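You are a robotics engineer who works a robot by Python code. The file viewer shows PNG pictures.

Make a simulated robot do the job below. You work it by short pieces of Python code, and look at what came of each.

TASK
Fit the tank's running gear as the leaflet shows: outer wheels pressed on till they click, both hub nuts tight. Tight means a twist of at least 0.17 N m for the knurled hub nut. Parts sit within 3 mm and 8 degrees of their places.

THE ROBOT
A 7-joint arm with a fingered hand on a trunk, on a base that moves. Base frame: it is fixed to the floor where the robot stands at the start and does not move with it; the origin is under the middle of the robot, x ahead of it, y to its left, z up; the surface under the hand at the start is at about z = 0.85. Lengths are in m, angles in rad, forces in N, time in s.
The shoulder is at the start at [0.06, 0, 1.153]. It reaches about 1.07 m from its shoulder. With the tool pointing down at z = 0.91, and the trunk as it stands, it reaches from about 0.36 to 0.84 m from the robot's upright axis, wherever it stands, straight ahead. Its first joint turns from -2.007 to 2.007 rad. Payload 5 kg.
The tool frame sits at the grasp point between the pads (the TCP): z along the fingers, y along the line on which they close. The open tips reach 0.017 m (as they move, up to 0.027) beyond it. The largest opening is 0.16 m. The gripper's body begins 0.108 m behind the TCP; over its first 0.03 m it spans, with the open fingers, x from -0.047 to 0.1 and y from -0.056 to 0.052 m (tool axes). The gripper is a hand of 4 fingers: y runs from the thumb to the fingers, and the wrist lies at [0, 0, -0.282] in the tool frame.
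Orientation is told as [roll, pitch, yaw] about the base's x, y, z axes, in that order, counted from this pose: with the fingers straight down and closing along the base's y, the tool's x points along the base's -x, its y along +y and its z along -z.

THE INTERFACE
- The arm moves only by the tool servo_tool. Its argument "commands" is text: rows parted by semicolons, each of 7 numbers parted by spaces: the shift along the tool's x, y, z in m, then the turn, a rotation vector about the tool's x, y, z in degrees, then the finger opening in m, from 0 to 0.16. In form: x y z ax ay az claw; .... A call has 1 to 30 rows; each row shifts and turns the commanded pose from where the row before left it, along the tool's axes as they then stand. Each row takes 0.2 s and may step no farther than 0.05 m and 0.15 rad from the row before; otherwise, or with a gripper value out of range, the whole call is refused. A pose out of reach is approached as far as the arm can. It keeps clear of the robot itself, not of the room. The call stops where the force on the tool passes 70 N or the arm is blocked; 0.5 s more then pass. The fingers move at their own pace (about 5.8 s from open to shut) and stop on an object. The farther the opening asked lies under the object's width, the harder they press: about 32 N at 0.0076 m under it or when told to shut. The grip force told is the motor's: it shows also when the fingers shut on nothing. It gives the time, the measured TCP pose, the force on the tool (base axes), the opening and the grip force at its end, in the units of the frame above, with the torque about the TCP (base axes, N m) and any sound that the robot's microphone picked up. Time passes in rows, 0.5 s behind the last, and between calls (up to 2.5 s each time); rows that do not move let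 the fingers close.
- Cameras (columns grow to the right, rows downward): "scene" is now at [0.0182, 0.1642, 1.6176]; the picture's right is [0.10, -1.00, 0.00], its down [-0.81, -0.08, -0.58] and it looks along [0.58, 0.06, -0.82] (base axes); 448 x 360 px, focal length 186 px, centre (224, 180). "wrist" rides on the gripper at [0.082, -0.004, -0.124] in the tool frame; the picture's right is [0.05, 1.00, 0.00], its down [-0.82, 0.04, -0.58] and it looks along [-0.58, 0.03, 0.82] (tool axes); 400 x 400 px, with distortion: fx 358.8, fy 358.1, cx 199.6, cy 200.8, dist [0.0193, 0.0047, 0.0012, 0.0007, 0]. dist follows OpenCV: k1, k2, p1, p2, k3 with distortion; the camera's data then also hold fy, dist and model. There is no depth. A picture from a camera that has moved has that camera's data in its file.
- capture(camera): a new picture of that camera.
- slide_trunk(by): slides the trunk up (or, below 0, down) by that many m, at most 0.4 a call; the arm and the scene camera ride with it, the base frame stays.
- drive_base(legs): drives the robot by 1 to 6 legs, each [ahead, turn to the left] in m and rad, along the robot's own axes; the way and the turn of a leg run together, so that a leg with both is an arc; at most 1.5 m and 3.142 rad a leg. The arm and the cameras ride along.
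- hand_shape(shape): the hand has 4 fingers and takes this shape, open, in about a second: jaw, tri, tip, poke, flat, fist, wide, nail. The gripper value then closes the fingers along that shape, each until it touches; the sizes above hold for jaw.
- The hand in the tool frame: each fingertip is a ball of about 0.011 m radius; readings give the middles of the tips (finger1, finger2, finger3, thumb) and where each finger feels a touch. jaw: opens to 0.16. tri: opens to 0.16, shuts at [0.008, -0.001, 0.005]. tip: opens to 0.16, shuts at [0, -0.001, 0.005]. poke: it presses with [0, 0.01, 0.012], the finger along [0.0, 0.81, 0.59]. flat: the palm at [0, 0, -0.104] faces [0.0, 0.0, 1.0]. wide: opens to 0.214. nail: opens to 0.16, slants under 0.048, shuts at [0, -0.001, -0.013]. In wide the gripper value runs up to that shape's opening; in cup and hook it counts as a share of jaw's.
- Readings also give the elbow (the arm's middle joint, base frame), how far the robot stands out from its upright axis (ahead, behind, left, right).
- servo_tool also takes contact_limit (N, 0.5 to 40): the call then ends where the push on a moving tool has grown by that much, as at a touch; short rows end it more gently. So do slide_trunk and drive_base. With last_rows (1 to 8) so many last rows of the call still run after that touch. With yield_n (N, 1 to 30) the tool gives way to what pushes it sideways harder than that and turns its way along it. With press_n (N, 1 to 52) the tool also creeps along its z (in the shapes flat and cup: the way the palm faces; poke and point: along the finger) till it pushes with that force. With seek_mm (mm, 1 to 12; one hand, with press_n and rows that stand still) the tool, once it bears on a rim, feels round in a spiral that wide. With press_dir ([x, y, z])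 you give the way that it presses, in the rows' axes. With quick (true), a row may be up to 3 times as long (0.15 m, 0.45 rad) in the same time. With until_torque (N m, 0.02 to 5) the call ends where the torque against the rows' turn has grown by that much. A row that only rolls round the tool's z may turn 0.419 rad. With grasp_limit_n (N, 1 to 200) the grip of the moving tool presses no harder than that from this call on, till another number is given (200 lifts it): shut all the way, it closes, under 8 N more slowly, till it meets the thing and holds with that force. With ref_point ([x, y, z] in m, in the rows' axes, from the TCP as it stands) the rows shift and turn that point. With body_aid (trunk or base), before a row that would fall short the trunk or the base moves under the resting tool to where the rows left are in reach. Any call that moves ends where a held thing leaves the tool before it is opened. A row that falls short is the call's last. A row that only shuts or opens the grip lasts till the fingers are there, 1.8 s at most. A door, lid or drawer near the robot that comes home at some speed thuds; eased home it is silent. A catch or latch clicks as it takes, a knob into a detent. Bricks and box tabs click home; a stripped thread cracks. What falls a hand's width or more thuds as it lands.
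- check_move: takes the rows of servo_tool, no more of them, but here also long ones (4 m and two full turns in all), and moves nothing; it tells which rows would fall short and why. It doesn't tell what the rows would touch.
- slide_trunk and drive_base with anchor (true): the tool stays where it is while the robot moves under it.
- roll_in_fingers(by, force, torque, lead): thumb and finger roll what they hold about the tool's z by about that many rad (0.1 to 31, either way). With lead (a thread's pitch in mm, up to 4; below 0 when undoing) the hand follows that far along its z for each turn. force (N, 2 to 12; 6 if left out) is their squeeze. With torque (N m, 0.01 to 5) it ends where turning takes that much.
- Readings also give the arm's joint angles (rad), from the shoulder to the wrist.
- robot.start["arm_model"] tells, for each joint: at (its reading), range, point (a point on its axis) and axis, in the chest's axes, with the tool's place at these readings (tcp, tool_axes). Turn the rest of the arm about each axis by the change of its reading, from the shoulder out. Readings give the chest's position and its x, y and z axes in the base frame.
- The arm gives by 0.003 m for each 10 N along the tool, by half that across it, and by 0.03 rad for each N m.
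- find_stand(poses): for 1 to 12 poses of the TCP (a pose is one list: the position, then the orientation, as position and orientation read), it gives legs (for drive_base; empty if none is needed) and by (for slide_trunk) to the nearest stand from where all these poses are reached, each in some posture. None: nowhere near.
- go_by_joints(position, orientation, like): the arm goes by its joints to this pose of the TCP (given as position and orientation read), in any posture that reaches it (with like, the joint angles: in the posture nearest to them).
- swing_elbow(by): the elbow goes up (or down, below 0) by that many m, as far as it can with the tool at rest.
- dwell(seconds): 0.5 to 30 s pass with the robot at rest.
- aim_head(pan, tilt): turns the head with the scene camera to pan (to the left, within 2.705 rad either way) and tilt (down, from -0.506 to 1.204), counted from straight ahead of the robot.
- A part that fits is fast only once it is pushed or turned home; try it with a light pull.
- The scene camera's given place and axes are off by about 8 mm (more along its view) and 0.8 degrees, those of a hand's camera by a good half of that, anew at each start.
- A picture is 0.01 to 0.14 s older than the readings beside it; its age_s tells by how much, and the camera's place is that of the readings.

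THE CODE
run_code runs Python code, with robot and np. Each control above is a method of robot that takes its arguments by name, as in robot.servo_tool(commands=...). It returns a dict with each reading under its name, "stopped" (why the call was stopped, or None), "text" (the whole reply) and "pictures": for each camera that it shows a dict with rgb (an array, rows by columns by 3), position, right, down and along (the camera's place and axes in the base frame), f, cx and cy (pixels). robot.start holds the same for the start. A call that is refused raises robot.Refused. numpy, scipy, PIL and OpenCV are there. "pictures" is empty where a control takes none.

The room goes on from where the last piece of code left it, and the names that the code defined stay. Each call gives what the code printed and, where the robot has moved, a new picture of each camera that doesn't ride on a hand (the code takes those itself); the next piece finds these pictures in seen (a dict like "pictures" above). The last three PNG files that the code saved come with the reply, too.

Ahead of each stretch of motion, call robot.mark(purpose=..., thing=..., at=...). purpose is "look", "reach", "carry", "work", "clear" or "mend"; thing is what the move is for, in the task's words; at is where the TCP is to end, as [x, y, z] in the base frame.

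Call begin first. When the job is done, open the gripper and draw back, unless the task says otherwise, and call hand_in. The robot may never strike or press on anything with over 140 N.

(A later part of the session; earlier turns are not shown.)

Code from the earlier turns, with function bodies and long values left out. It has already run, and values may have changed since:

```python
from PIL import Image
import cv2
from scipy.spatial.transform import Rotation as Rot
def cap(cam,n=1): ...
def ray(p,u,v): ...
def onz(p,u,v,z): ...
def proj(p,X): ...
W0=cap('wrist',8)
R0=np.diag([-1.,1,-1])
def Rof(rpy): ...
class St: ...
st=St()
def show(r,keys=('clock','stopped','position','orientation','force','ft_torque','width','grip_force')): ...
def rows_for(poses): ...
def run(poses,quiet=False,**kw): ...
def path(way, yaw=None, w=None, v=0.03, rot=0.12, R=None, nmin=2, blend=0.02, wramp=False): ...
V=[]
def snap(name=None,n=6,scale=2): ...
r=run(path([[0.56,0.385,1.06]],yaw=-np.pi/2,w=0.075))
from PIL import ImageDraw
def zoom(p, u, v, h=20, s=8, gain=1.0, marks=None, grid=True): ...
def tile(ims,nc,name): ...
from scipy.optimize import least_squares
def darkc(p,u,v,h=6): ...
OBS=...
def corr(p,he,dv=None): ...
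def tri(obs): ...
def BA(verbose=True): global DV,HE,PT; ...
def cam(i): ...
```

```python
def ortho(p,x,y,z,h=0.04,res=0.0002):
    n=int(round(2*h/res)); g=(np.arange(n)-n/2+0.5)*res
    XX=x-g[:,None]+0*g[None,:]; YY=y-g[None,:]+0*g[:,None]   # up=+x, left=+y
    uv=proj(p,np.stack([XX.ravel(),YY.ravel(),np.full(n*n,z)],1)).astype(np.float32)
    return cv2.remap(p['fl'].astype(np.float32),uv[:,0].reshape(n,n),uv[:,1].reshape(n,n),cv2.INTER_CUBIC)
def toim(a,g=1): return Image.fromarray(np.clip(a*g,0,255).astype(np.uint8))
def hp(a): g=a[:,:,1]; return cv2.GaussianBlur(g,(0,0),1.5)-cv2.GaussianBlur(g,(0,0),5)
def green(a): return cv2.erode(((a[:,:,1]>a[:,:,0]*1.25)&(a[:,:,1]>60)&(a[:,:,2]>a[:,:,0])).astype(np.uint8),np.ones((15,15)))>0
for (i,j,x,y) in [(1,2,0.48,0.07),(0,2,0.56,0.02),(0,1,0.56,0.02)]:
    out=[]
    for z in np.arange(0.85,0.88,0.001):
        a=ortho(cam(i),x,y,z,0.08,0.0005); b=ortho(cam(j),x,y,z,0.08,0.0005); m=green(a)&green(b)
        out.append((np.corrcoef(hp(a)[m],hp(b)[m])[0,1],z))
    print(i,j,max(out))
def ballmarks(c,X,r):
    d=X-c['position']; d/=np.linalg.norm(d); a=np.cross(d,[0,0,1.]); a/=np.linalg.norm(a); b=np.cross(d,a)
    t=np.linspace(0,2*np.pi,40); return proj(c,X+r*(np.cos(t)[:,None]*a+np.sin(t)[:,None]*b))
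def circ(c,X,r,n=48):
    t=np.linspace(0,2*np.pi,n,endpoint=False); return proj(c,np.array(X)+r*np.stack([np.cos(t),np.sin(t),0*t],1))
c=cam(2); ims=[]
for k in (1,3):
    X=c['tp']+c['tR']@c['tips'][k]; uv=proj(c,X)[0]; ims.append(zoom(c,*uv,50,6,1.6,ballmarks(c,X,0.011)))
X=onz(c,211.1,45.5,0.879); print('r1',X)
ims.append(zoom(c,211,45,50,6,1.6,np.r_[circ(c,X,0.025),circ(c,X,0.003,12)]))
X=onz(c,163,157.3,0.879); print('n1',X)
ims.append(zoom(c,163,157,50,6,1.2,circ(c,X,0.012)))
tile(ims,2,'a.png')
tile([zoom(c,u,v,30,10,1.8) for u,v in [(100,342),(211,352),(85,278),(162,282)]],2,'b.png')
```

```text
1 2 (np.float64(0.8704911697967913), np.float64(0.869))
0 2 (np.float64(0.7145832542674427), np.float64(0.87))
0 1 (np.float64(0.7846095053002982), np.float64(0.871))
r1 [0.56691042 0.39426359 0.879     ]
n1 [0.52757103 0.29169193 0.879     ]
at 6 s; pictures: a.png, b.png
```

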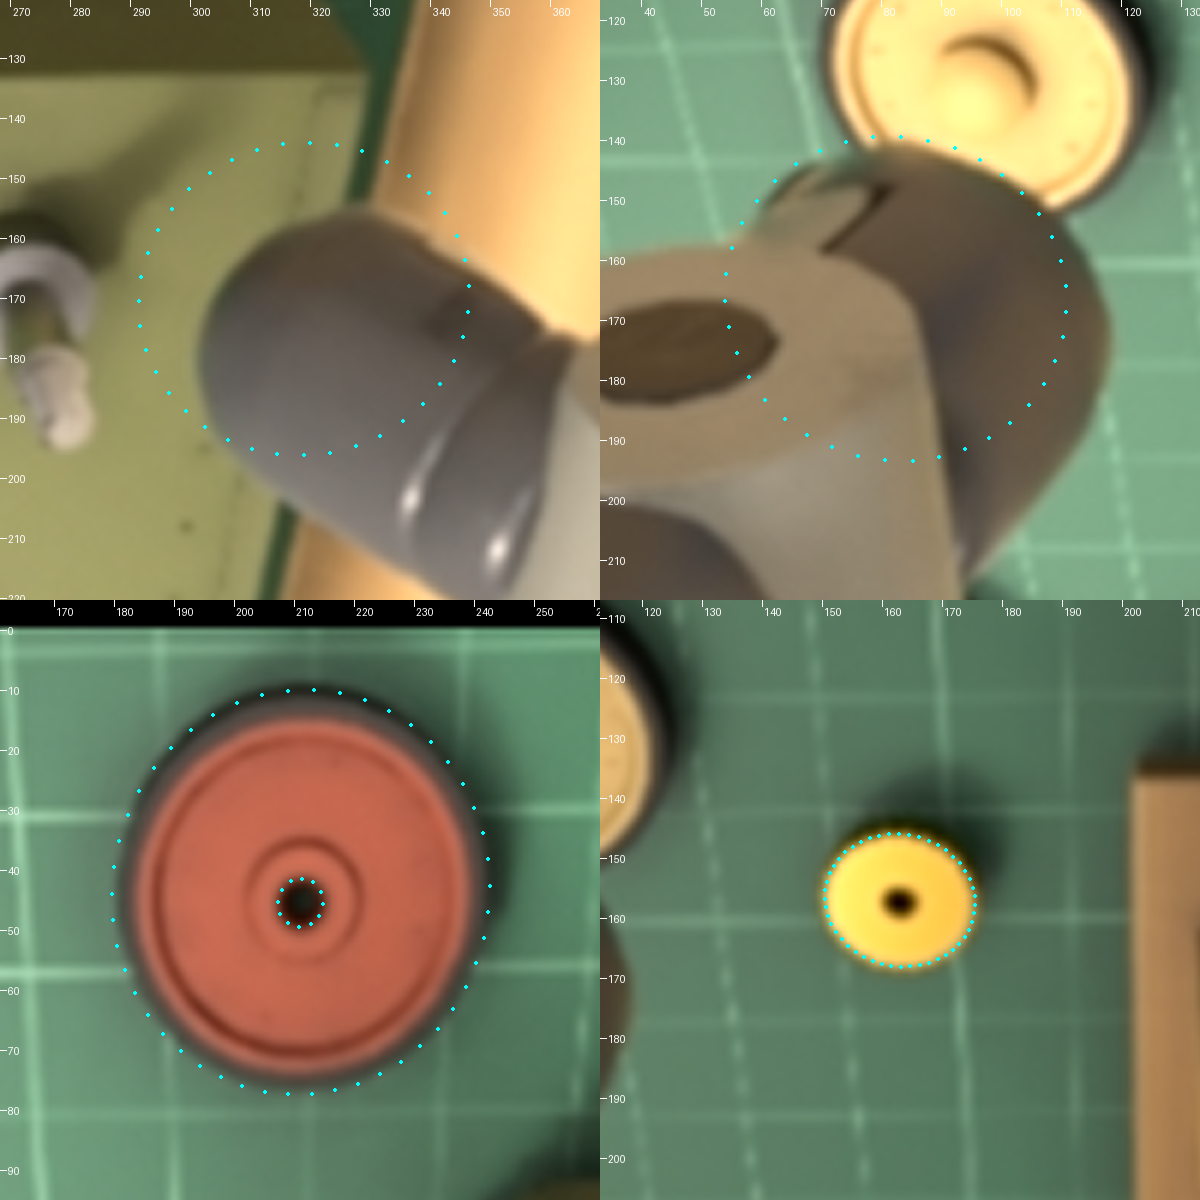

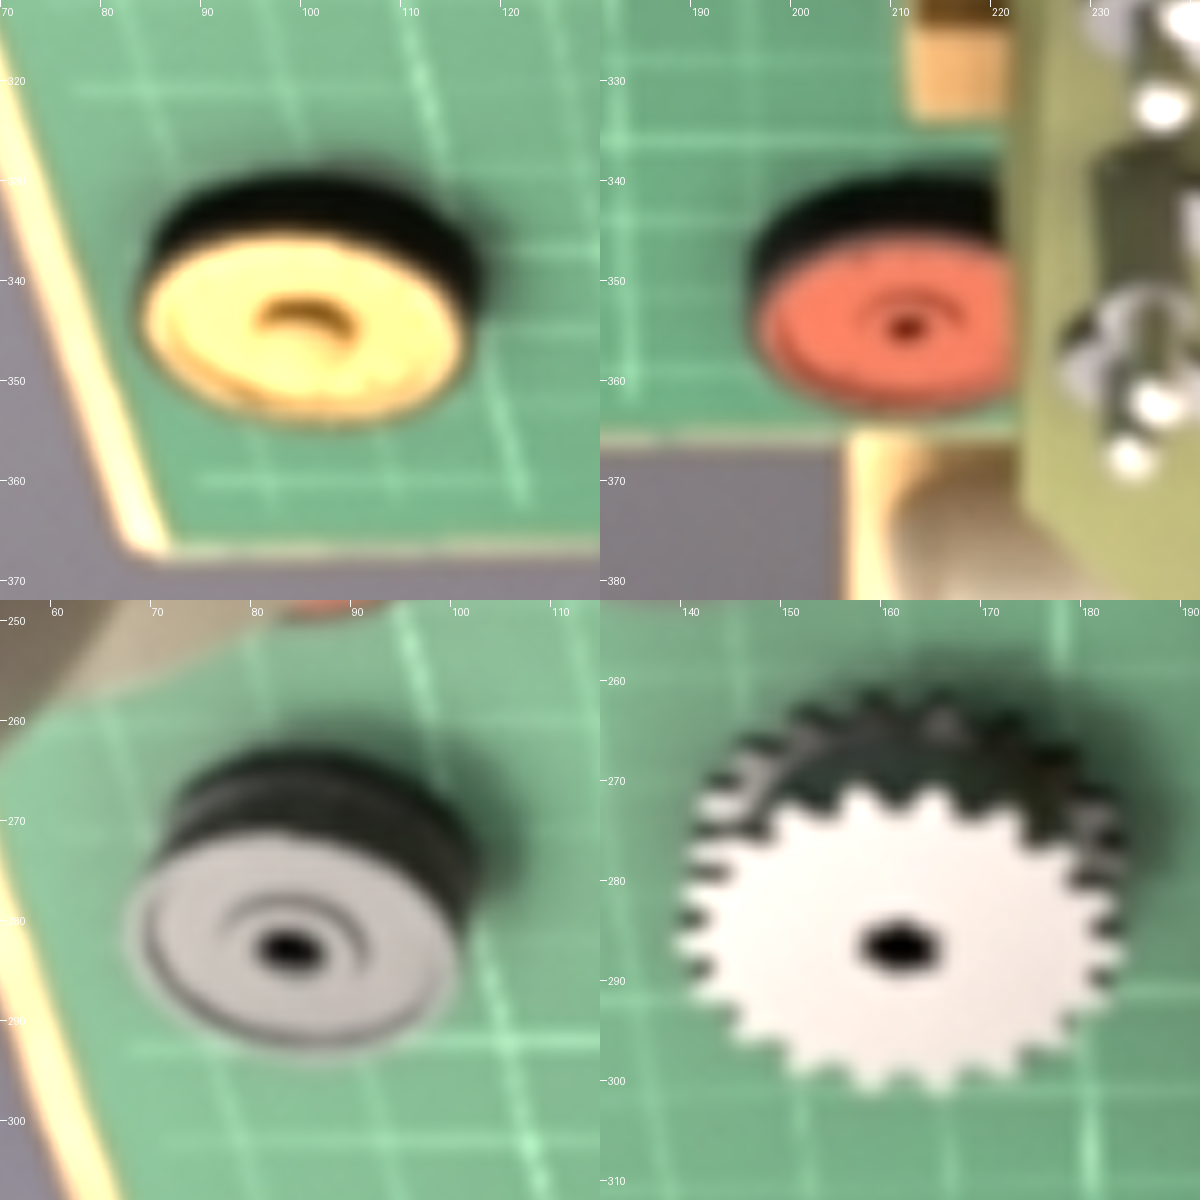

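```python
c=cam(2)
for u,v in [(665,333),(822,331),(587,402),(560,935),(615,985),(688,978)]: print(onz(c,u/2.5-0.3,v/2.5-0.3,0.963).round(4))
print('sL',onz(c,279.3,191,1.001),onz(c,272.2,171.5,0.972))
for k,(u,v) in dict(r2=(184,46),y1=(243,326),y3=(252,863),n2=(377,897)).items(): print(k,onz(c,u/2.5-0.3,v/2.5-0.3,0.879).round(4))
r=run(path([[0.567,0.394,0.925]],yaw=np.radians(-75),w=0.068)); snap('a.png',scale=2.5)
```

```text
[0.603  0.3595 0.963 ]
[0.6445 0.3619 0.963 ]
[0.5845 0.3377 0.963 ]
[0.601  0.0595 0.963 ]
[0.6316 0.0157 0.963 ]
[0.666 0.024 0.963]
sL [0.60875377 0.33866761 1.001     ] [0.60990438 0.33527188 0.972     ]
r2 [0.461  0.4086 0.879 ]
y1 [0.4678 0.3171 0.879 ]
y3 [ 0.4338 -0.0217  0.879 ]
n2 [ 0.5051 -0.0546  0.879 ]
{'clock': 7.5, 'stopped': None, 'position': [0.5662, 0.3921, 0.9253], 'orientation': [0.0, 0.002, -1.309], 'force': [0.4, 0.3, 0.8], 'ft_torque': [0.01, 0.03, 0.0], 'width': 0.0667, 'grip_force': 0.1}
  extra {"joints allow a turn about the tool's z of": [4.189, -3.491]}
view 3
at 8 s; pictures: scene, a.png
```

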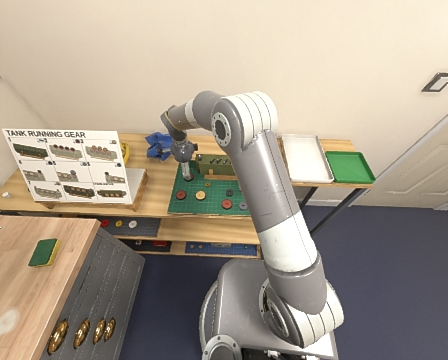

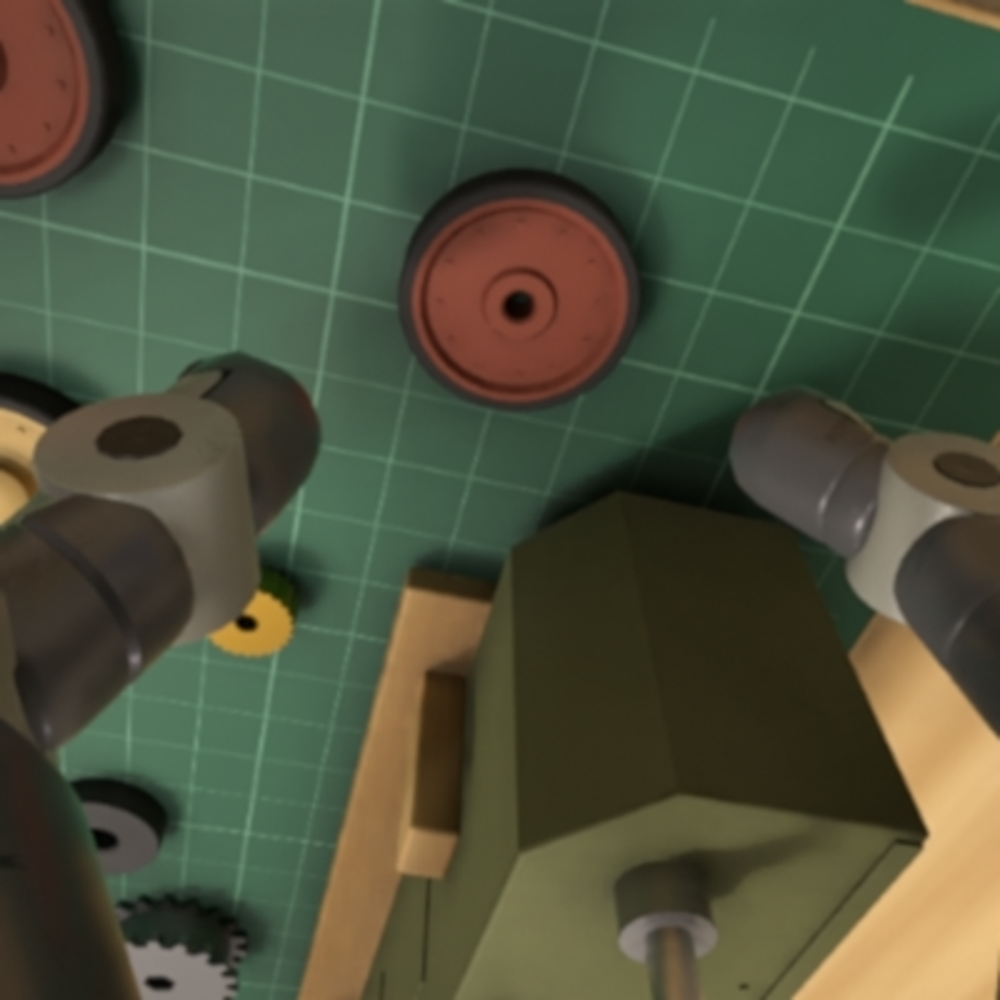

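```python
OBS[2].update(r1=darkc(V[2],211.1,45.5,7),n1=darkc(V[2],163,157.3,6),cL=(272.2,171.5))
OBS[3]=dict(r1=darkc(V[3],207,122,9),n1=darkc(V[3],98.5,249,6),spr=darkc(V[3],63.3,393,7),cL=(266.8,375))
BA()
print(st.last['fingertips'])
def Rt(yaw_deg,roll_deg=-2.5): return Rof([0,0,np.radians(yaw_deg)])@Rot.from_rotvec([np.radians(roll_deg),0,0]).as_matrix()
def sync(): st.p=np.array(st.last['position'],float)
```

```text
cost 7.5 HE [-0.0047  0.0038  0.0025 -0.0019  0.0027  0.0046] sd [0.0018 0.0028 0.0036 0.0028 0.0036 0.0037]
outl {}
a1 [0.5955 0.2805 0.9726] [1.  1.1 4.5]
a2 [0.5971 0.2498 0.9854] [0.9 1.1 4.5]
a3 [0.5991 0.2188 0.9733] [0.9 1.2 4.6]
a4 [0.6008 0.1882 0.9855] [0.8 1.1 4.6]
a5 [0.6027 0.1571 0.9734] [0.8 1.1 4.6]
a6 [0.6046 0.1263 0.9854] [0.8 1.2 4.6]
a7 [0.6061 0.0953 0.9732] [0.9 1.2 4.6]
c1 [0.595  0.2811 0.9632] [1.  1.1 4.6]
cL [0.6077 0.3363 0.9691] [1.4 1.1 4.5]
idl [0.4264 0.1144 0.8792] [1.4 2.  4.8]
n1 [0.5241 0.2928 0.8757] [1.1 1.6 4.7]
r1 [0.5641 0.3963 0.8761] [1.5 1.3 5.2]
r4 [ 0.5952 -0.0426  0.8738] [1.4 1.5 4.8]
sR [0.6349 0.0403 0.9977] [1.  1.1 4.6]
spc [0.4933 0.1808 0.8718] [1.2 1.7 4.7]
spr [0.5223 0.1145 0.8817] [1.1 1.5 4.6]
[[0.0299, 0.1253, -0.0144], [0.0003, 0.0444, 0.0062], [-0.0294, 0.1247, -0.0152], [0.0005, -0.0456, 0.004]]
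at 8 s; pictures: none, as the robot has not moved
```

```python
def Rt(yaw_deg,roll_deg=-2.0): return Rof([0,0,np.radians(yaw_deg)])@Rot.from_rotvec([np.radians(roll_deg),0,0]).as_matrix()
sync()
r=run(path([[0.5645,0.3965,0.895]],R=Rt(-70),w=0.068))
r=run(path([[0.5645,0.3965,0.872]],v=0.003),contact_limit=3); print(r['text'])
snap('a.png',scale=2.5)
```

```text
{'clock': 8.3, 'stopped': None, 'position': [0.5651, 0.3968, 0.8936], 'orientation': [0.029, 0.002, -1.225], 'force': [-0.6, -0.9, 0.0], 'ft_torque': [0.0, -0.04, 0.01], 'width': 0.0667, 'grip_force': 0.0}
  extra {"joints allow a turn about the tool's z of": [4.189, -3.491]}
{'clock': 10.5, 'stopped': "stopped in row 8: the force on the tool changed by as much as was asked; the commanded pose now lies on the row's line, as far along as the tool got", 'position': [0.5664, 0.398, 0.879], 'orientation': [0.029, 0.004, -1.225], 'force': [-0.3, -0.2, 1.5], 'ft_torque': [-0.01, 0.03, -0.01], 'width': 0.0668, 'grip_force': 0.1}
  extra {'touch': [None, None, None, [-0.0028, -0.0526, 0.0187]], "joints allow a turn about the tool's z of": [4.189, -3.491], 'stopped in row 8': "the force on the tool changed by as much as was asked; the commanded pose now lies on the row's line, as far along as the tool got"}
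clock: 10.5
position: [0.5664, 0.398, 0.879]
orientation: [0.029, 0.004, -1.225]
force: [-0.3, -0.2, 1.5]
ft_torque: [-0.01, 0.03, -0.01]
width: 0.0668
grip_force: 0.1
shape: tip
fingertips: [[0.0299, 0.1253, -0.0144], [0.0003, 0.0444, 0.0062], [-0.0294, 0.1247, -0.0152], [-0.0005, -0.0474, 0.0037]]
touch: [-, -, -, [-0.0028, -0.0526, 0.0187]]
joint angles: [-0.525, 0.834, 0.218, 1.456, -0.487, 0.986, 0.209]
elbow: [0.3245, 0.1664, 1.3837]
joints allow a turn about the tool's z of: [4.189, -3.491]
trunk travel left (down, up): [-0.762, 0.228]
robot x, y, heading: [0.0025, -0.0011, -0.004]
stands out: [0.71, 0.302, 0.499, 0.345]
chest position: [0.0004, -0.0003, 1.1527]
chest axes: [[1.0, 0.0, -0.0001], [0.0, 1.0, -0.0002], [0.0001, 0.0002, 1.0]]
head pan, tilt: [0.096, 0.953]
stopped in row 8: the force on the tool changed by as much as was asked; the commanded pose now lies on the row's line, as far along as the tool got
view 4
at 10 s; pictures: scene, a.png
```

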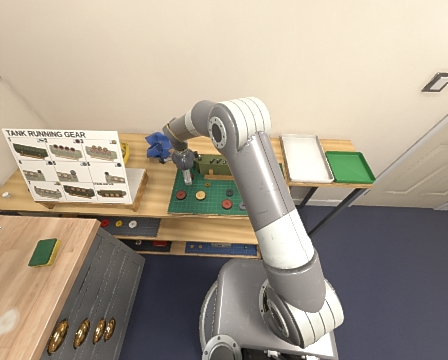

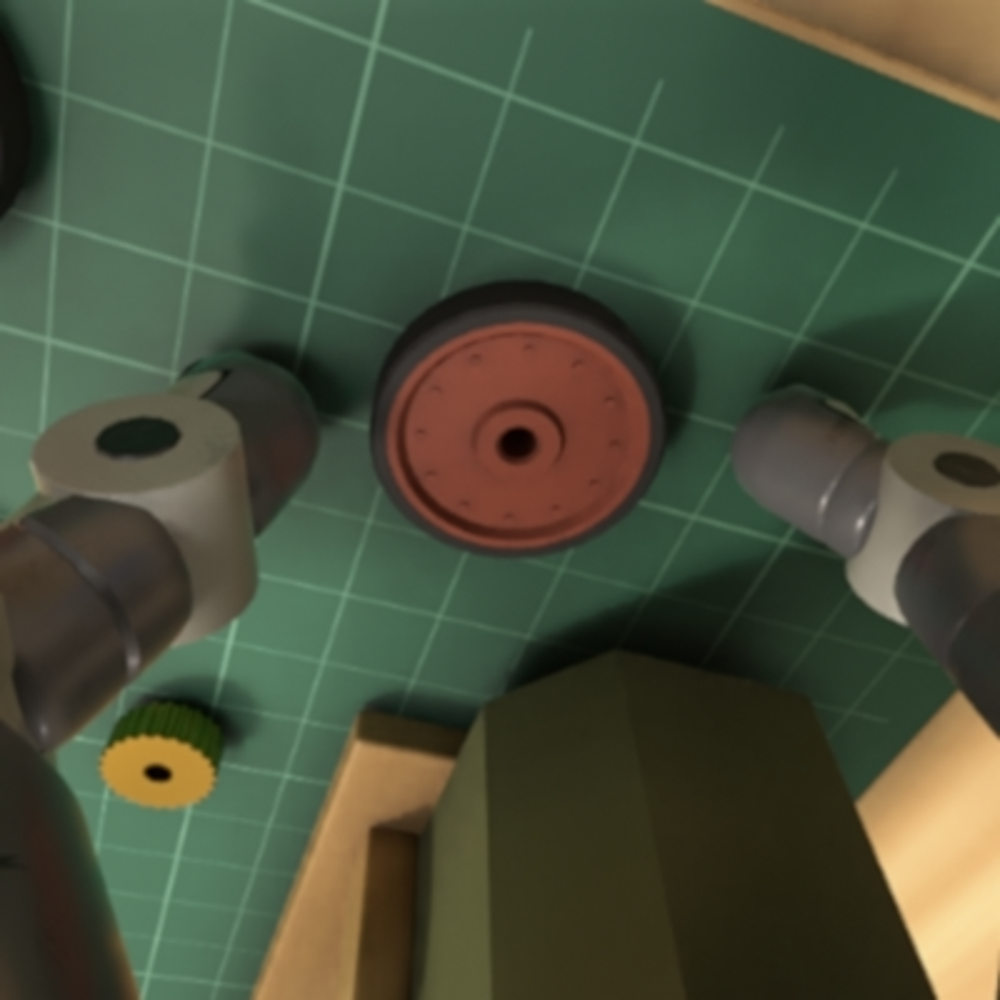

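```python
OBS[4]=dict(r1=darkc(V[4],206.3,177,11),n1=darkc(V[4],62.8,309,8))
BA()
def intool(i,X):
    p=V[i]; d=DV.get(i,np.zeros(6)); return (Rot.from_rotvec(d[3:]).as_matrix()@p['tR']).T@(X-p['tp']-d[:3])
print(intool(4,PT['r1']))
for k in DV: print(k,(DV[k]*1000).round(1))
for p in V:
    C=np.stack([p['right'],p['down'],p['along']],1)
    print((p['tR'].T@(p['position']-p['tp'])).round(4),Rot.from_matrix(p['tR'].T@C).as_rotvec().round(4))
for (i,j,x,y) in [(2,4,0.53,0.37),(2,3,0.53,0.37),(1,2,0.48,0.07)]:
    out=[]
    for z in np.arange(0.85,0.88,0.0005):
        a=ortho(cam(i),x,y,z,0.08,0.0005); b=ortho(cam(j),x,y,z,0.08,0.0005); m=green(a)&green(b)
        out.append((np.corrcoef(hp(a)[m],hp(b)[m])[0,1],z))
    print(i,j,max(out))
```

```text
cost 10.8 HE [-0.0033  0.0029  0.0036 -0.0042  0.0012  0.0054] sd [0.0017 0.0028 0.0036 0.0027 0.0035 0.0034]
outl {}
a1 [0.5964 0.2806 0.9722] [0.9 1.  4.6]
a2 [0.5979 0.2501 0.9851] [0.9 1.1 4.5]
a3 [0.5999 0.2191 0.973 ] [0.8 1.1 4.6]
a4 [0.6015 0.1886 0.9852] [0.8 1.1 4.6]
a5 [0.6034 0.1576 0.9732] [0.8 1.1 4.6]
a6 [0.6052 0.1268 0.9852] [0.8 1.1 4.6]
a7 [0.6067 0.0959 0.9732] [0.8 1.1 4.6]
c1 [0.5959 0.2812 0.9629] [0.9 1.  4.6]
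cL [0.6089 0.3358 0.9678] [1.3 1.  4.4]
idl [0.4276 0.1152 0.8797] [1.3 1.9 4.8]
n1 [0.5252 0.2923 0.8745] [1.  1.5 4.5]
r1 [0.5654 0.3951 0.8723] [1.4 1.2 4.7]
r4 [ 0.5956 -0.0416  0.8745] [1.3 1.4 4.8]
sR [0.6353 0.0411 0.9976] [0.9 1.1 4.6]
spc [0.4944 0.1813 0.8721] [1.1 1.6 4.7]
spr [0.5232 0.115  0.8818] [1.  1.4 4.6]
[-0.00261428 -0.00238313  0.00666295]
0 [-0.1 -0.   0.   0.   0.4 -0.2]
1 [ 0.2 -0.   0.1  0.2 -1.  -0.1]
2 [-0.   0.1 -0.2  1.   0.5  0.4]
3 [-0.2 -0.3  0.1 -1.  -0.1  0.6]
4 [ 0.1  0.2  0.  -0.  -0.  -0.9]
[ 0.0825 -0.0054 -0.123 ] [-0.492  -0.4639  1.4674]
[ 0.0815 -0.0051 -0.1229] [-0.4873 -0.4667  1.4683]
[ 0.0811 -0.0047 -0.1238] [-0.4881 -0.4661  1.4663]
[ 0.0818 -0.0046 -0.1225] [-0.491  -0.465   1.4673]
[ 0.0811 -0.0065 -0.1226] [-0.4912 -0.4672  1.4668]
2 4 (np.float64(0.8563602479825059), np.float64(0.8614999999999987))
2 3 (np.float64(0.9017116337847073), np.float64(0.8624999999999986))
1 2 (np.float64(0.8697150605739941), np.float64(0.8634999999999985))
at 10 s; pictures: none, as the robot has not moved
```

```python
sync()
P=st.p+st.R@np.array([-0.002,-0.001,0])+[0,0,0.0005]
r=run([(P,st.R,0.060),(P,st.R,0.038),(P,st.R,0.038)],grasp_limit_n=20); print(r['text'])
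snap('a.png',scale=2.5)
```

```text
{'clock': 11.7, 'stopped': None, 'position': [0.5637, 0.3959, 0.8818], 'orientation': [0.031, 0.004, -1.226], 'force': [-1.1, -0.3, 6.7], 'ft_torque': [-0.03, 0.1, 0.01], 'width': 0.042, 'grip_force': 5.0}
  extra {'mean force': [-0.85, -0.7, 5.85], 'touch': [None, [-0.001, 0.0223, 0.0132], None, [0.0006, -0.0273, 0.0104]], "joints allow a turn about the tool's z of": [4.189, -3.491]}
clock: 11.7
position: [0.5637, 0.3959, 0.8818]
orientation: [0.031, 0.004, -1.226]
force: [-1.1, -0.3, 6.7]
mean force: [-0.85, -0.7, 5.85]
ft_torque: [-0.03, 0.1, 0.01]
width: 0.042
grip_force: 5.0
shape: tip
fingertips: [[0.0301, 0.1171, -0.0082], [0.0, 0.0269, 0.0047], [-0.0301, 0.117, -0.0083], [0.0, -0.0343, 0.0028]]
touch: [-, [-0.001, 0.0223, 0.0132], -, [0.0006, -0.0273, 0.0104]]
joint angles: [-0.52, 0.826, 0.218, 1.464, -0.485, 0.986, 0.206]
elbow: [0.3254, 0.1626, 1.3874]
joints allow a turn about the tool's z of: [4.189, -3.491]
trunk travel left (down, up): [-0.762, 0.228]
robot x, y, heading: [0.0025, -0.0011, -0.004]
stands out: [0.702, 0.302, 0.496, 0.345]
chest position: [-0.0001, -0.0006, 1.1528]
chest axes: [[1.0, 0.0, 0.0004], [0.0, 1.0, 0.0001], [-0.0004, -0.0001, 1.0]]
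head pan, tilt: [0.096, 0.953]
view 5
at 12 s; pictures: scene, a.png
```

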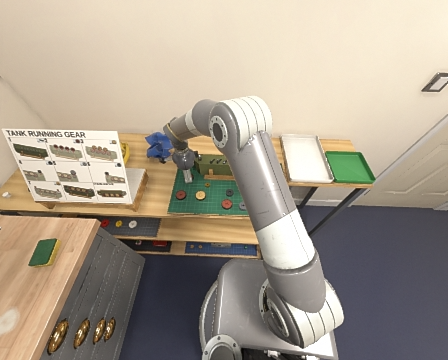

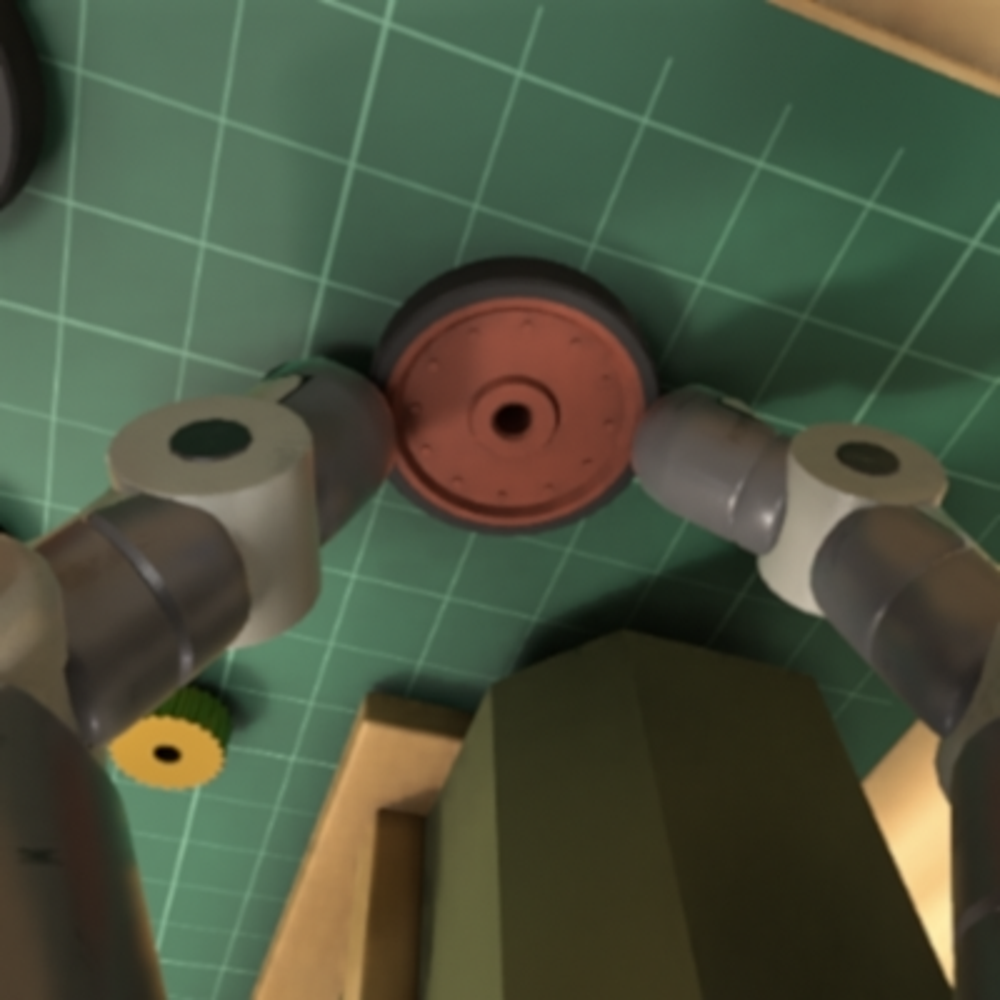

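```python
robot.mark(purpose='mend',thing='inner wheel (red), first: grip anew with the nails',at=[0.5645,0.3955,0.875])
r=run([(st.p+[0,0,0.003],st.R,0.06),(st.p+[0,0,0.012],st.R,0.06),(st.p+[0,0,0.02],st.R,0.06)])
r=robot.hand_shape(shape='nail'); st.last=r; print(r['width'],r['fingertips'])
r=run([(st.p,st.R,0.058)]); print(r['fingertips'])
snap('a.png',scale=2.5)
```

```text
{'clock': 12.8, 'stopped': None, 'position': [0.5645, 0.3949, 0.9003], 'orientation': [0.031, 0.004, -1.226], 'force': [0.6, 0.3, -0.7], 'ft_torque': [-0.05, -0.04, 0.03], 'width': 0.059, 'grip_force': 0.1}
  extra {"joints allow a turn about the tool's z of": [4.189, -3.491]}
0.1597 [[0.03, 0.125, -0.0147], [0.0005, 0.0893, 0.0079], [-0.03, 0.1246, -0.0151], [-0.0006, -0.0894, 0.0055]]
{'clock': 16.2, 'stopped': None, 'position': [0.5644, 0.3949, 0.9002], 'orientation': [0.031, 0.004, -1.226], 'force': [-0.5, -0.2, 0.3], 'ft_torque': [0.02, 0.04, -0.02], 'width': 0.0589, 'grip_force': 0.0}
  extra {'mean force': [-0.15, -0.06, -0.13], "joints allow a turn about the tool's z of": [4.189, -3.491]}
[[0.0299, 0.1193, -0.0097], [-0.0007, 0.0355, -0.0056], [-0.0302, 0.1192, -0.0099], [0.0001, -0.0397, -0.0035]]
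view 6
at 16 s; pictures: scene, a.png
```

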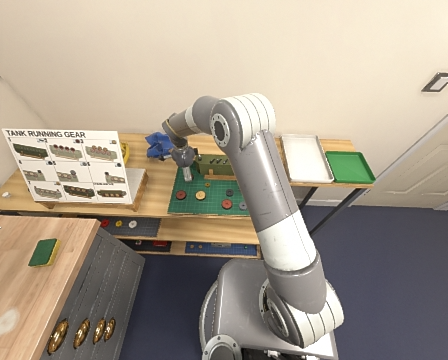

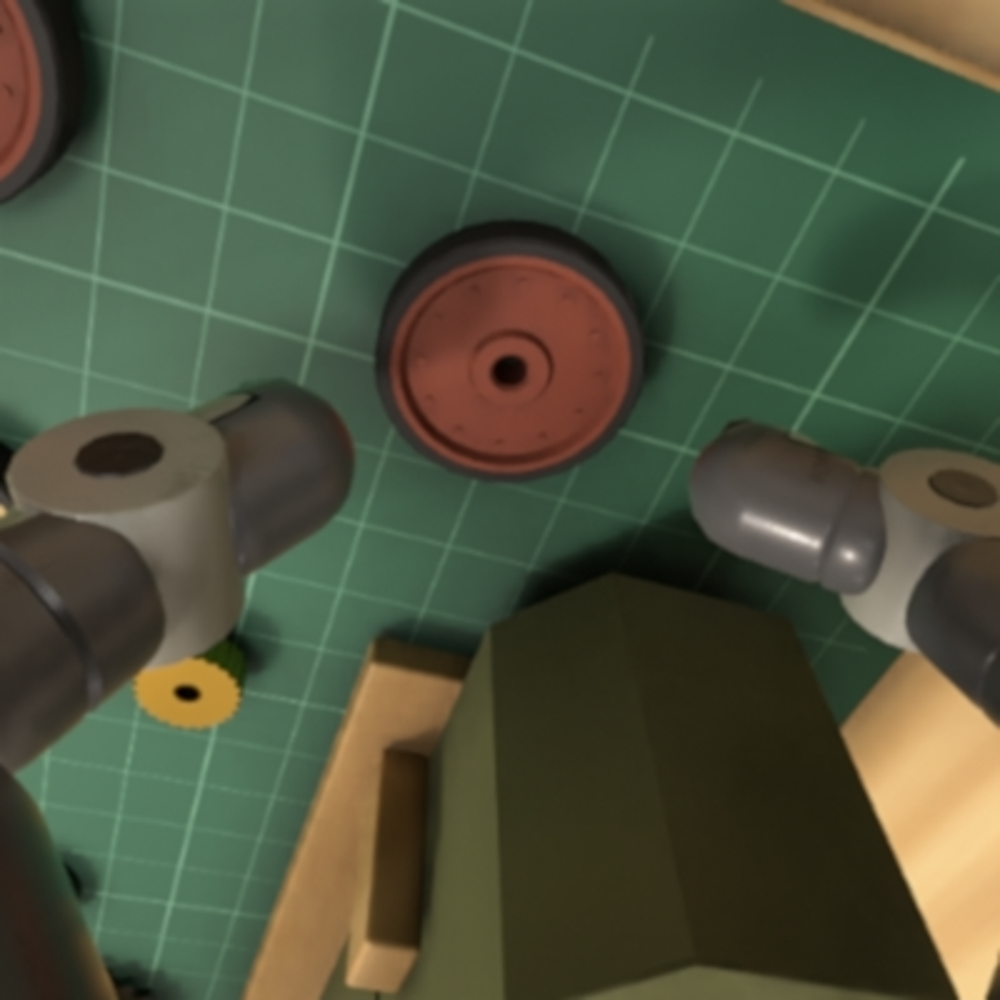

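```python
sync()
r=run(path([[0.5640,0.3952,0.880]],R=Rt(-70,0),w=0.062,v=0.015))
r=run(path([[0.5640,0.3952,0.862]],v=0.003),contact_limit=3); print(r['fingertips'])
snap('a.png',scale=2.5)
```

```text
{'clock': 17.1, 'stopped': None, 'position': [0.5645, 0.3958, 0.88], 'orientation': [-0.004, 0.001, -1.226], 'force': [0.4, -0.6, 0.8], 'ft_torque': [-0.03, 0.03, -0.02], 'width': 0.0619, 'grip_force': 0.1}
  extra {"joints allow a turn about the tool's z of": [4.189, -3.491]}
{'clock': 18.6, 'stopped': "stopped in row 5: the force on the tool changed by as much as was asked; the commanded pose now lies on the row's line, as far along as the tool got", 'position': [0.5644, 0.3954, 0.8714], 'orientation': [-0.004, 0.001, -1.226], 'force': [0.6, 0.8, 0.8], 'ft_torque': [-0.01, 0.04, -0.01], 'width': 0.062, 'grip_force': 0.2}
  extra {'touch': [None, None, None, [-0.0021, -0.0446, 0.0119]], "joints allow a turn about the tool's z of": [4.189, -3.491], 'stopped in row 5': "the force on the tool changed by as much as was asked; the commanded pose now lies on the row's line, as far along as the tool got"}
[[0.03, 0.1243, -0.0152], [-0.0003, 0.0407, -0.0003], [-0.0311, 0.1246, -0.0157], [0.0001, -0.0427, -0.003]]
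view 7
at 19 s; pictures: scene, a.png
```

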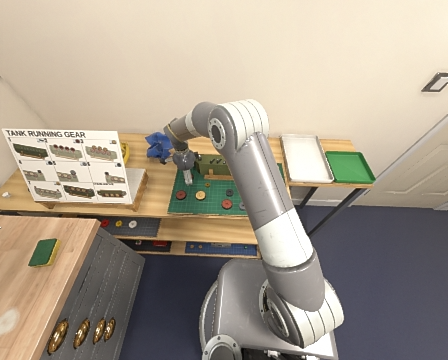

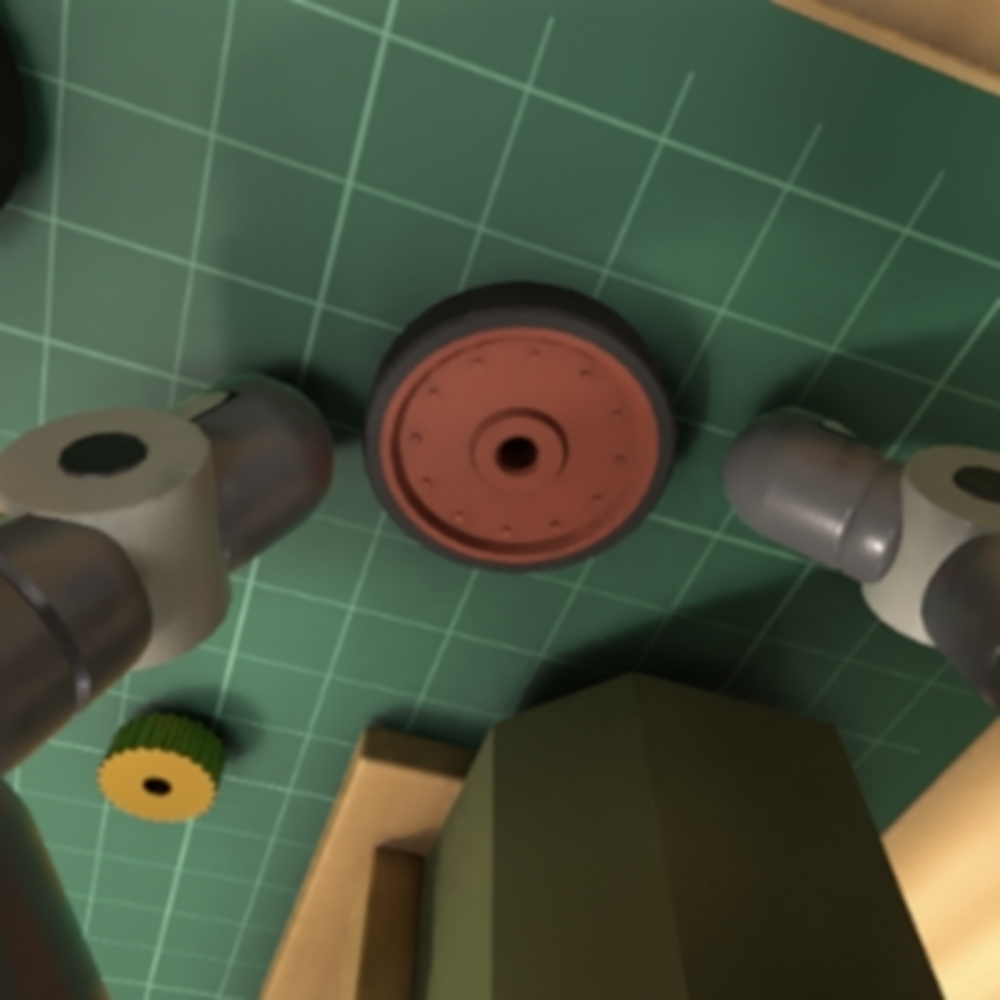

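```python
def hold(w,n): return [(st.p.copy(),st.R,w)]*n
r=run(hold(0.059,5),press_n=3); print(r['fingertips'])
snap('b.png',scale=2)
r=run(hold(0.0,2),press_n=3,grasp_limit_n=8); print(r['fingertips'])
snap('a.png',scale=2.5)
```

```text
{'clock': 20.1, 'stopped': 'stopped in row 5: the held thing left the tool; the commanded pose is now the measured one', 'position': [0.5638, 0.395, 0.8696], 'orientation': [-0.004, 0.001, -1.226], 'force': [1.4, -0.1, 2.7], 'ft_torque': [-0.02, 0.06, 0.02], 'width': 0.0575, 'grip_force': 0.0}
  extra {'mean force': [-0.34, -0.13, 0.43], 'touch': [None, None, None, [-0.0012, -0.0407, 0.0081]], "joints allow a turn about the tool's z of": [4.189, -3.491], 'stopped in row 5': 'the held thing left the tool; the commanded pose is now the measured one'}
[[0.03, 0.1243, -0.0152], [0.0005, 0.0413, -0.0032], [-0.0311, 0.1246, -0.0157], [-0.0003, -0.0429, -0.0062]]
view 8
{'clock': 22.6, 'stopped': None, 'position': [0.5668, 0.396, 0.8677], 'orientation': [0.008, 0.002, -1.224], 'force': [1.5, 0.3, 3.5], 'ft_torque': [0.14, -0.36, 0.02], 'width': 0.0419, 'grip_force': 8.1}
  extra {'mean force': [1.17, -0.16, 3.33], 'touch': [[0.0298, 0.1042, 0.0105], [-0.0038, 0.0211, -0.002], [-0.0302, 0.1039, 0.0089], [0.003, -0.0277, -0.0011]], "joints allow a turn about the tool's z of": [4.189, -3.491]}
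[[0.0292, 0.1037, 0.0], [0.0004, 0.0284, -0.012], [-0.0305, 0.1038, -0.0007], [-0.0008, -0.036, -0.0121]]
view 9
at 23 s; pictures: scene, b.png, a.png
```

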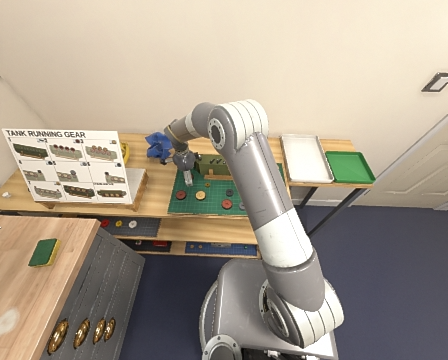

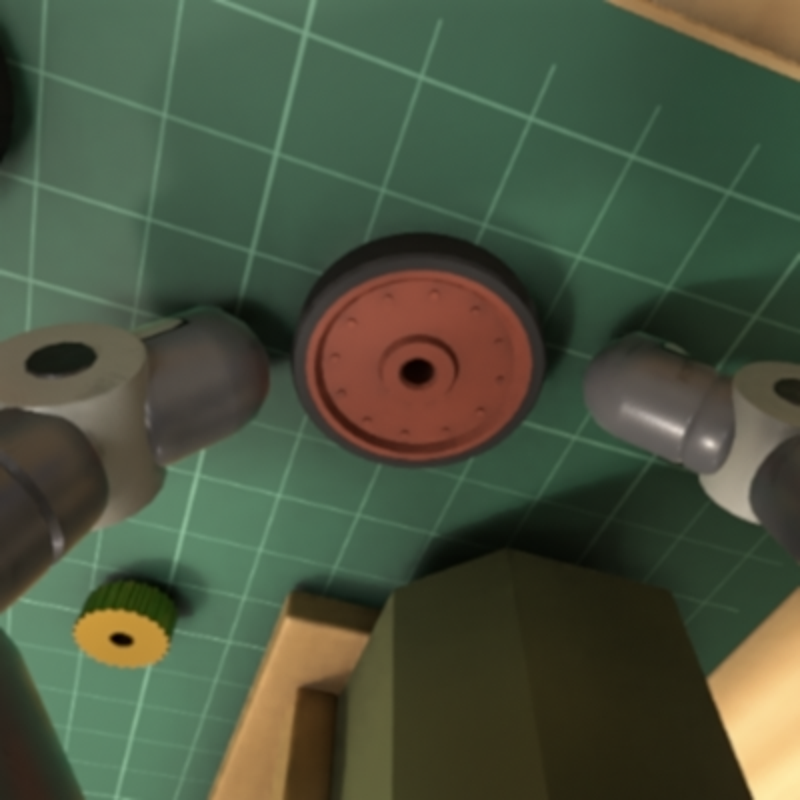

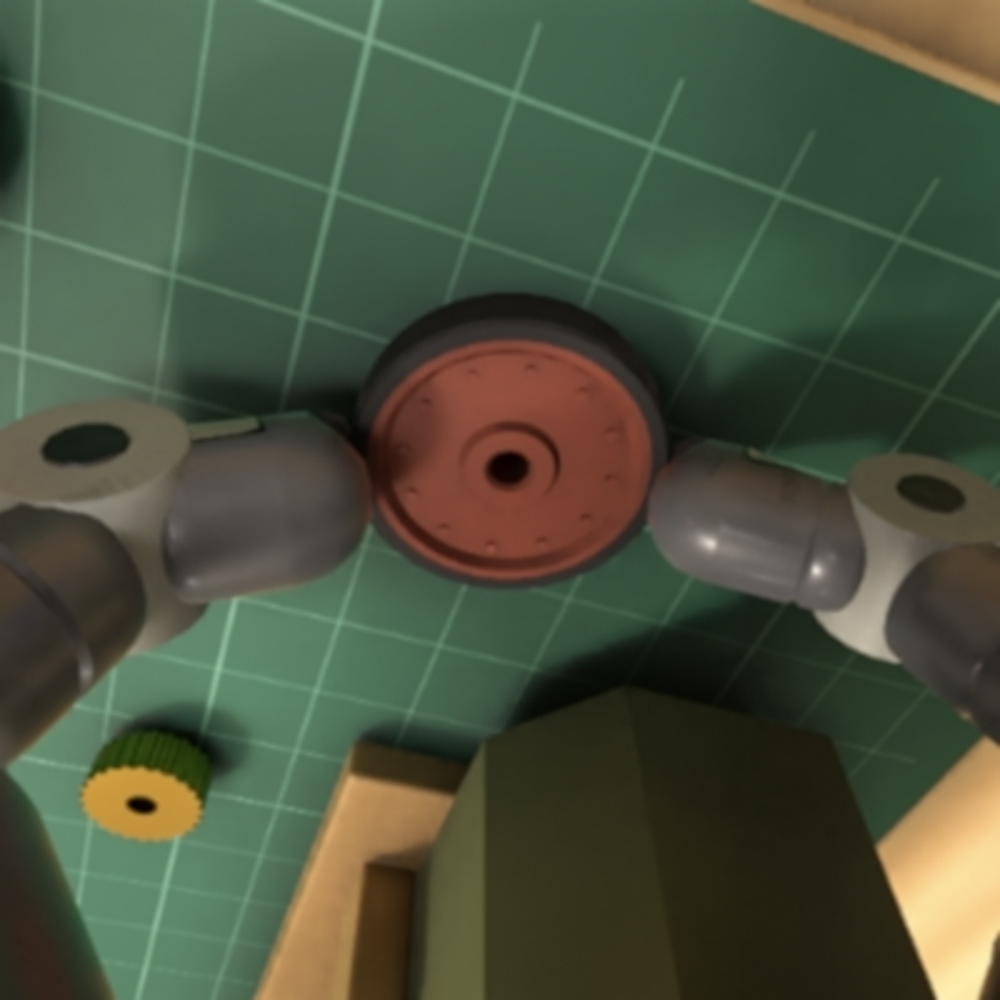

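```python
def syncR(): st.R=Rof(st.last['orientation'])
sync()
r=run([(np.array([0.5660,0.3958,0.8685]),st.R,0.052)]*2); print(r['fingertips'])
snap('b.png',scale=2)
r=run(path([[0.5660,0.3958,0.856]],v=0.003),contact_limit=2.5); print(r['fingertips'])
snap('a.png',scale=2.5)
```

```text
{'clock': 23.4, 'stopped': None, 'position': [0.5635, 0.3951, 0.8687], 'orientation': [0.011, 0.005, -1.224], 'force': [0.6, -1.0, 1.3], 'ft_torque': [0.03, -0.17, -0.01], 'width': 0.0451, 'grip_force': 0.1}
  extra {'touch': [[0.0294, 0.1051, 0.0098], None, [-0.0302, 0.1052, 0.0088], None], "joints allow a turn about the tool's z of": [4.189, -3.491]}
[[0.0302, 0.1052, -0.0005], [-0.0002, 0.0307, -0.0108], [-0.03, 0.1051, 0.0003], [0.0004, -0.0402, -0.0081]]
view 10
{'clock': 24.6, 'stopped': "stopped in row 3: the force on the tool changed by as much as was asked; the commanded pose now lies on the row's line, as far along as the tool got", 'position': [0.5645, 0.3961, 0.8697], 'orientation': [0.011, 0.008, -1.223], 'force': [0.7, 0.3, 3.0], 'ft_torque': [0.11, -0.35, -0.03], 'width': 0.0458, 'grip_force': 0.1}
  extra {'touch': [[0.0297, 0.103, 0.01], None, [-0.0305, 0.1031, 0.009], None], "joints allow a turn about the tool's z of": [4.189, -3.491], 'stopped in row 3': "the force on the tool changed by as much as was asked; the commanded pose now lies on the row's line, as far along as the tool got"}
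[[0.0297, 0.1033, -0.0003], [-0.0008, 0.0322, -0.0123], [-0.0299, 0.1035, 0.0001], [-0.0001, -0.0368, -0.0117]]
view 11
at 25 s; pictures: scene, b.png, a.png
```

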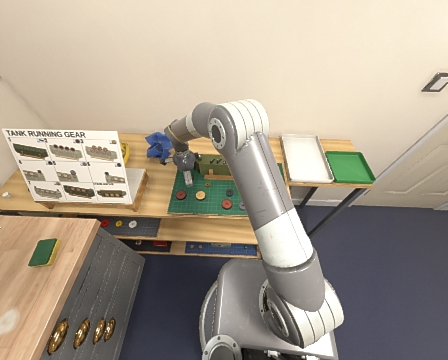

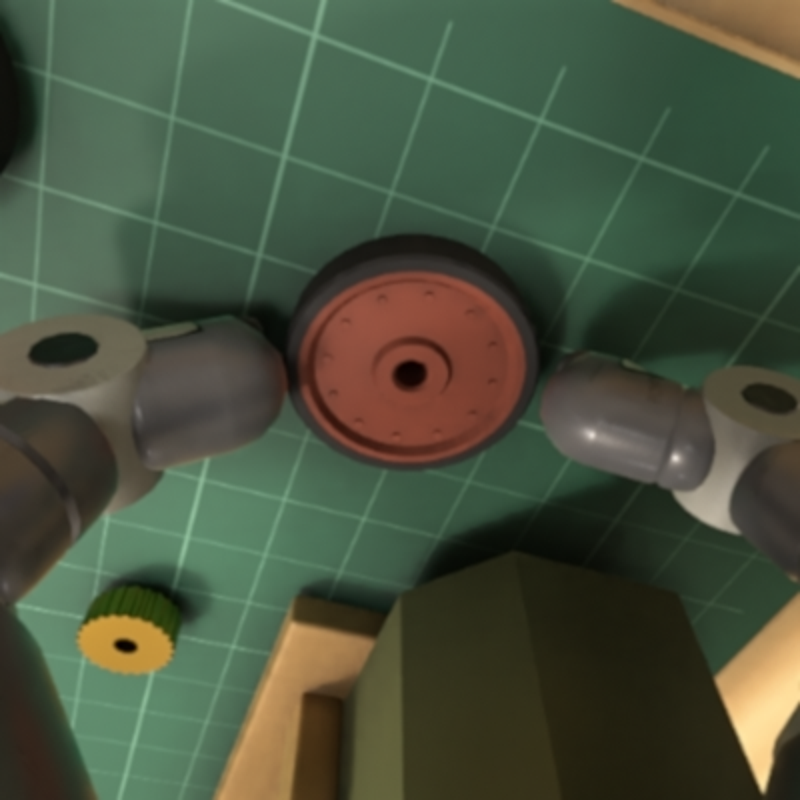

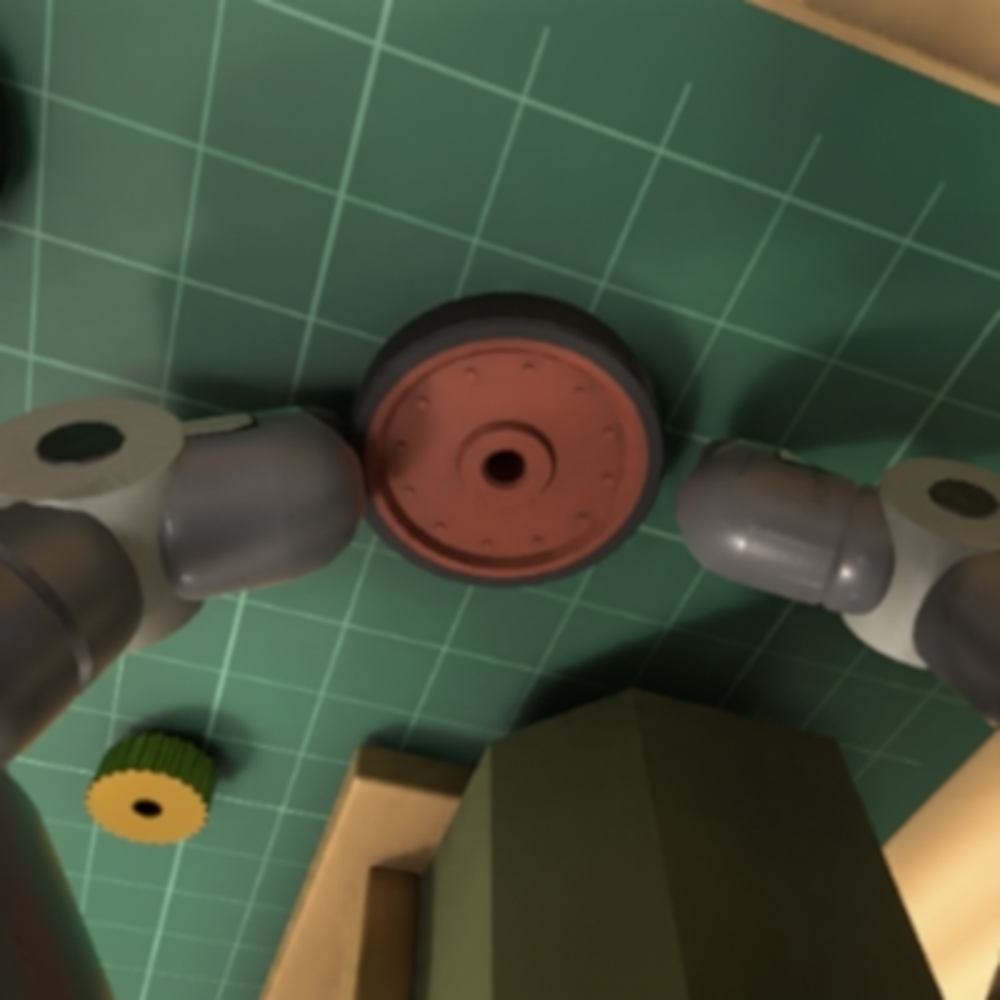

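```python
sync()
R=Rt(-70,-5)
r=run(path([[0.5635,0.3948,0.869]],R=R,w=0.056,nmin=3)); print(r['fingertips'])
r=run(path([[0.5635,0.3948,0.856]],v=0.003),contact_limit=2.5); print(r['fingertips'])
snap('a.png',scale=2.5)
```

```text
{'clock': 25.7, 'stopped': None, 'position': [0.5616, 0.3936, 0.8681], 'orientation': [0.085, 0.003, -1.224], 'force': [0.8, 0.2, 1.9], 'ft_torque': [-0.05, 0.03, 0.03], 'width': 0.0556, 'grip_force': 0.0}
  extra {'touch': [None, None, None, [-0.0036, -0.0343, 0.0055]], "joints allow a turn about the tool's z of": [4.014, -3.665]}
[[0.0299, 0.1239, -0.0141], [0.0005, 0.0376, -0.0062], [-0.0304, 0.1206, -0.0108], [-0.0002, -0.0385, -0.0095]]
{'clock': 26.6, 'stopped': "stopped in row 2: the force on the tool changed by as much as was asked; the commanded pose now lies on the row's line, as far along as the tool got", 'position': [0.5638, 0.3949, 0.8694], 'orientation': [0.083, 0.003, -1.222], 'force': [1.4, 1.0, 3.8], 'ft_torque': [-0.06, 0.12, 0.01], 'width': 0.0559, 'grip_force': 0.1}
  extra {'touch': [None, None, None, [-0.0033, -0.0373, 0.0072]], "joints allow a turn about the tool's z of": [4.014, -3.665], 'stopped in row 2': "the force on the tool changed by as much as was asked; the commanded pose now lies on the row's line, as far along as the tool got"}
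[[0.0299, 0.1239, -0.0141], [0.0005, 0.0376, -0.0062], [-0.0308, 0.1156, -0.0073], [0.0005, -0.0412, -0.0083]]
view 12
at 27 s; pictures: scene, a.png
```

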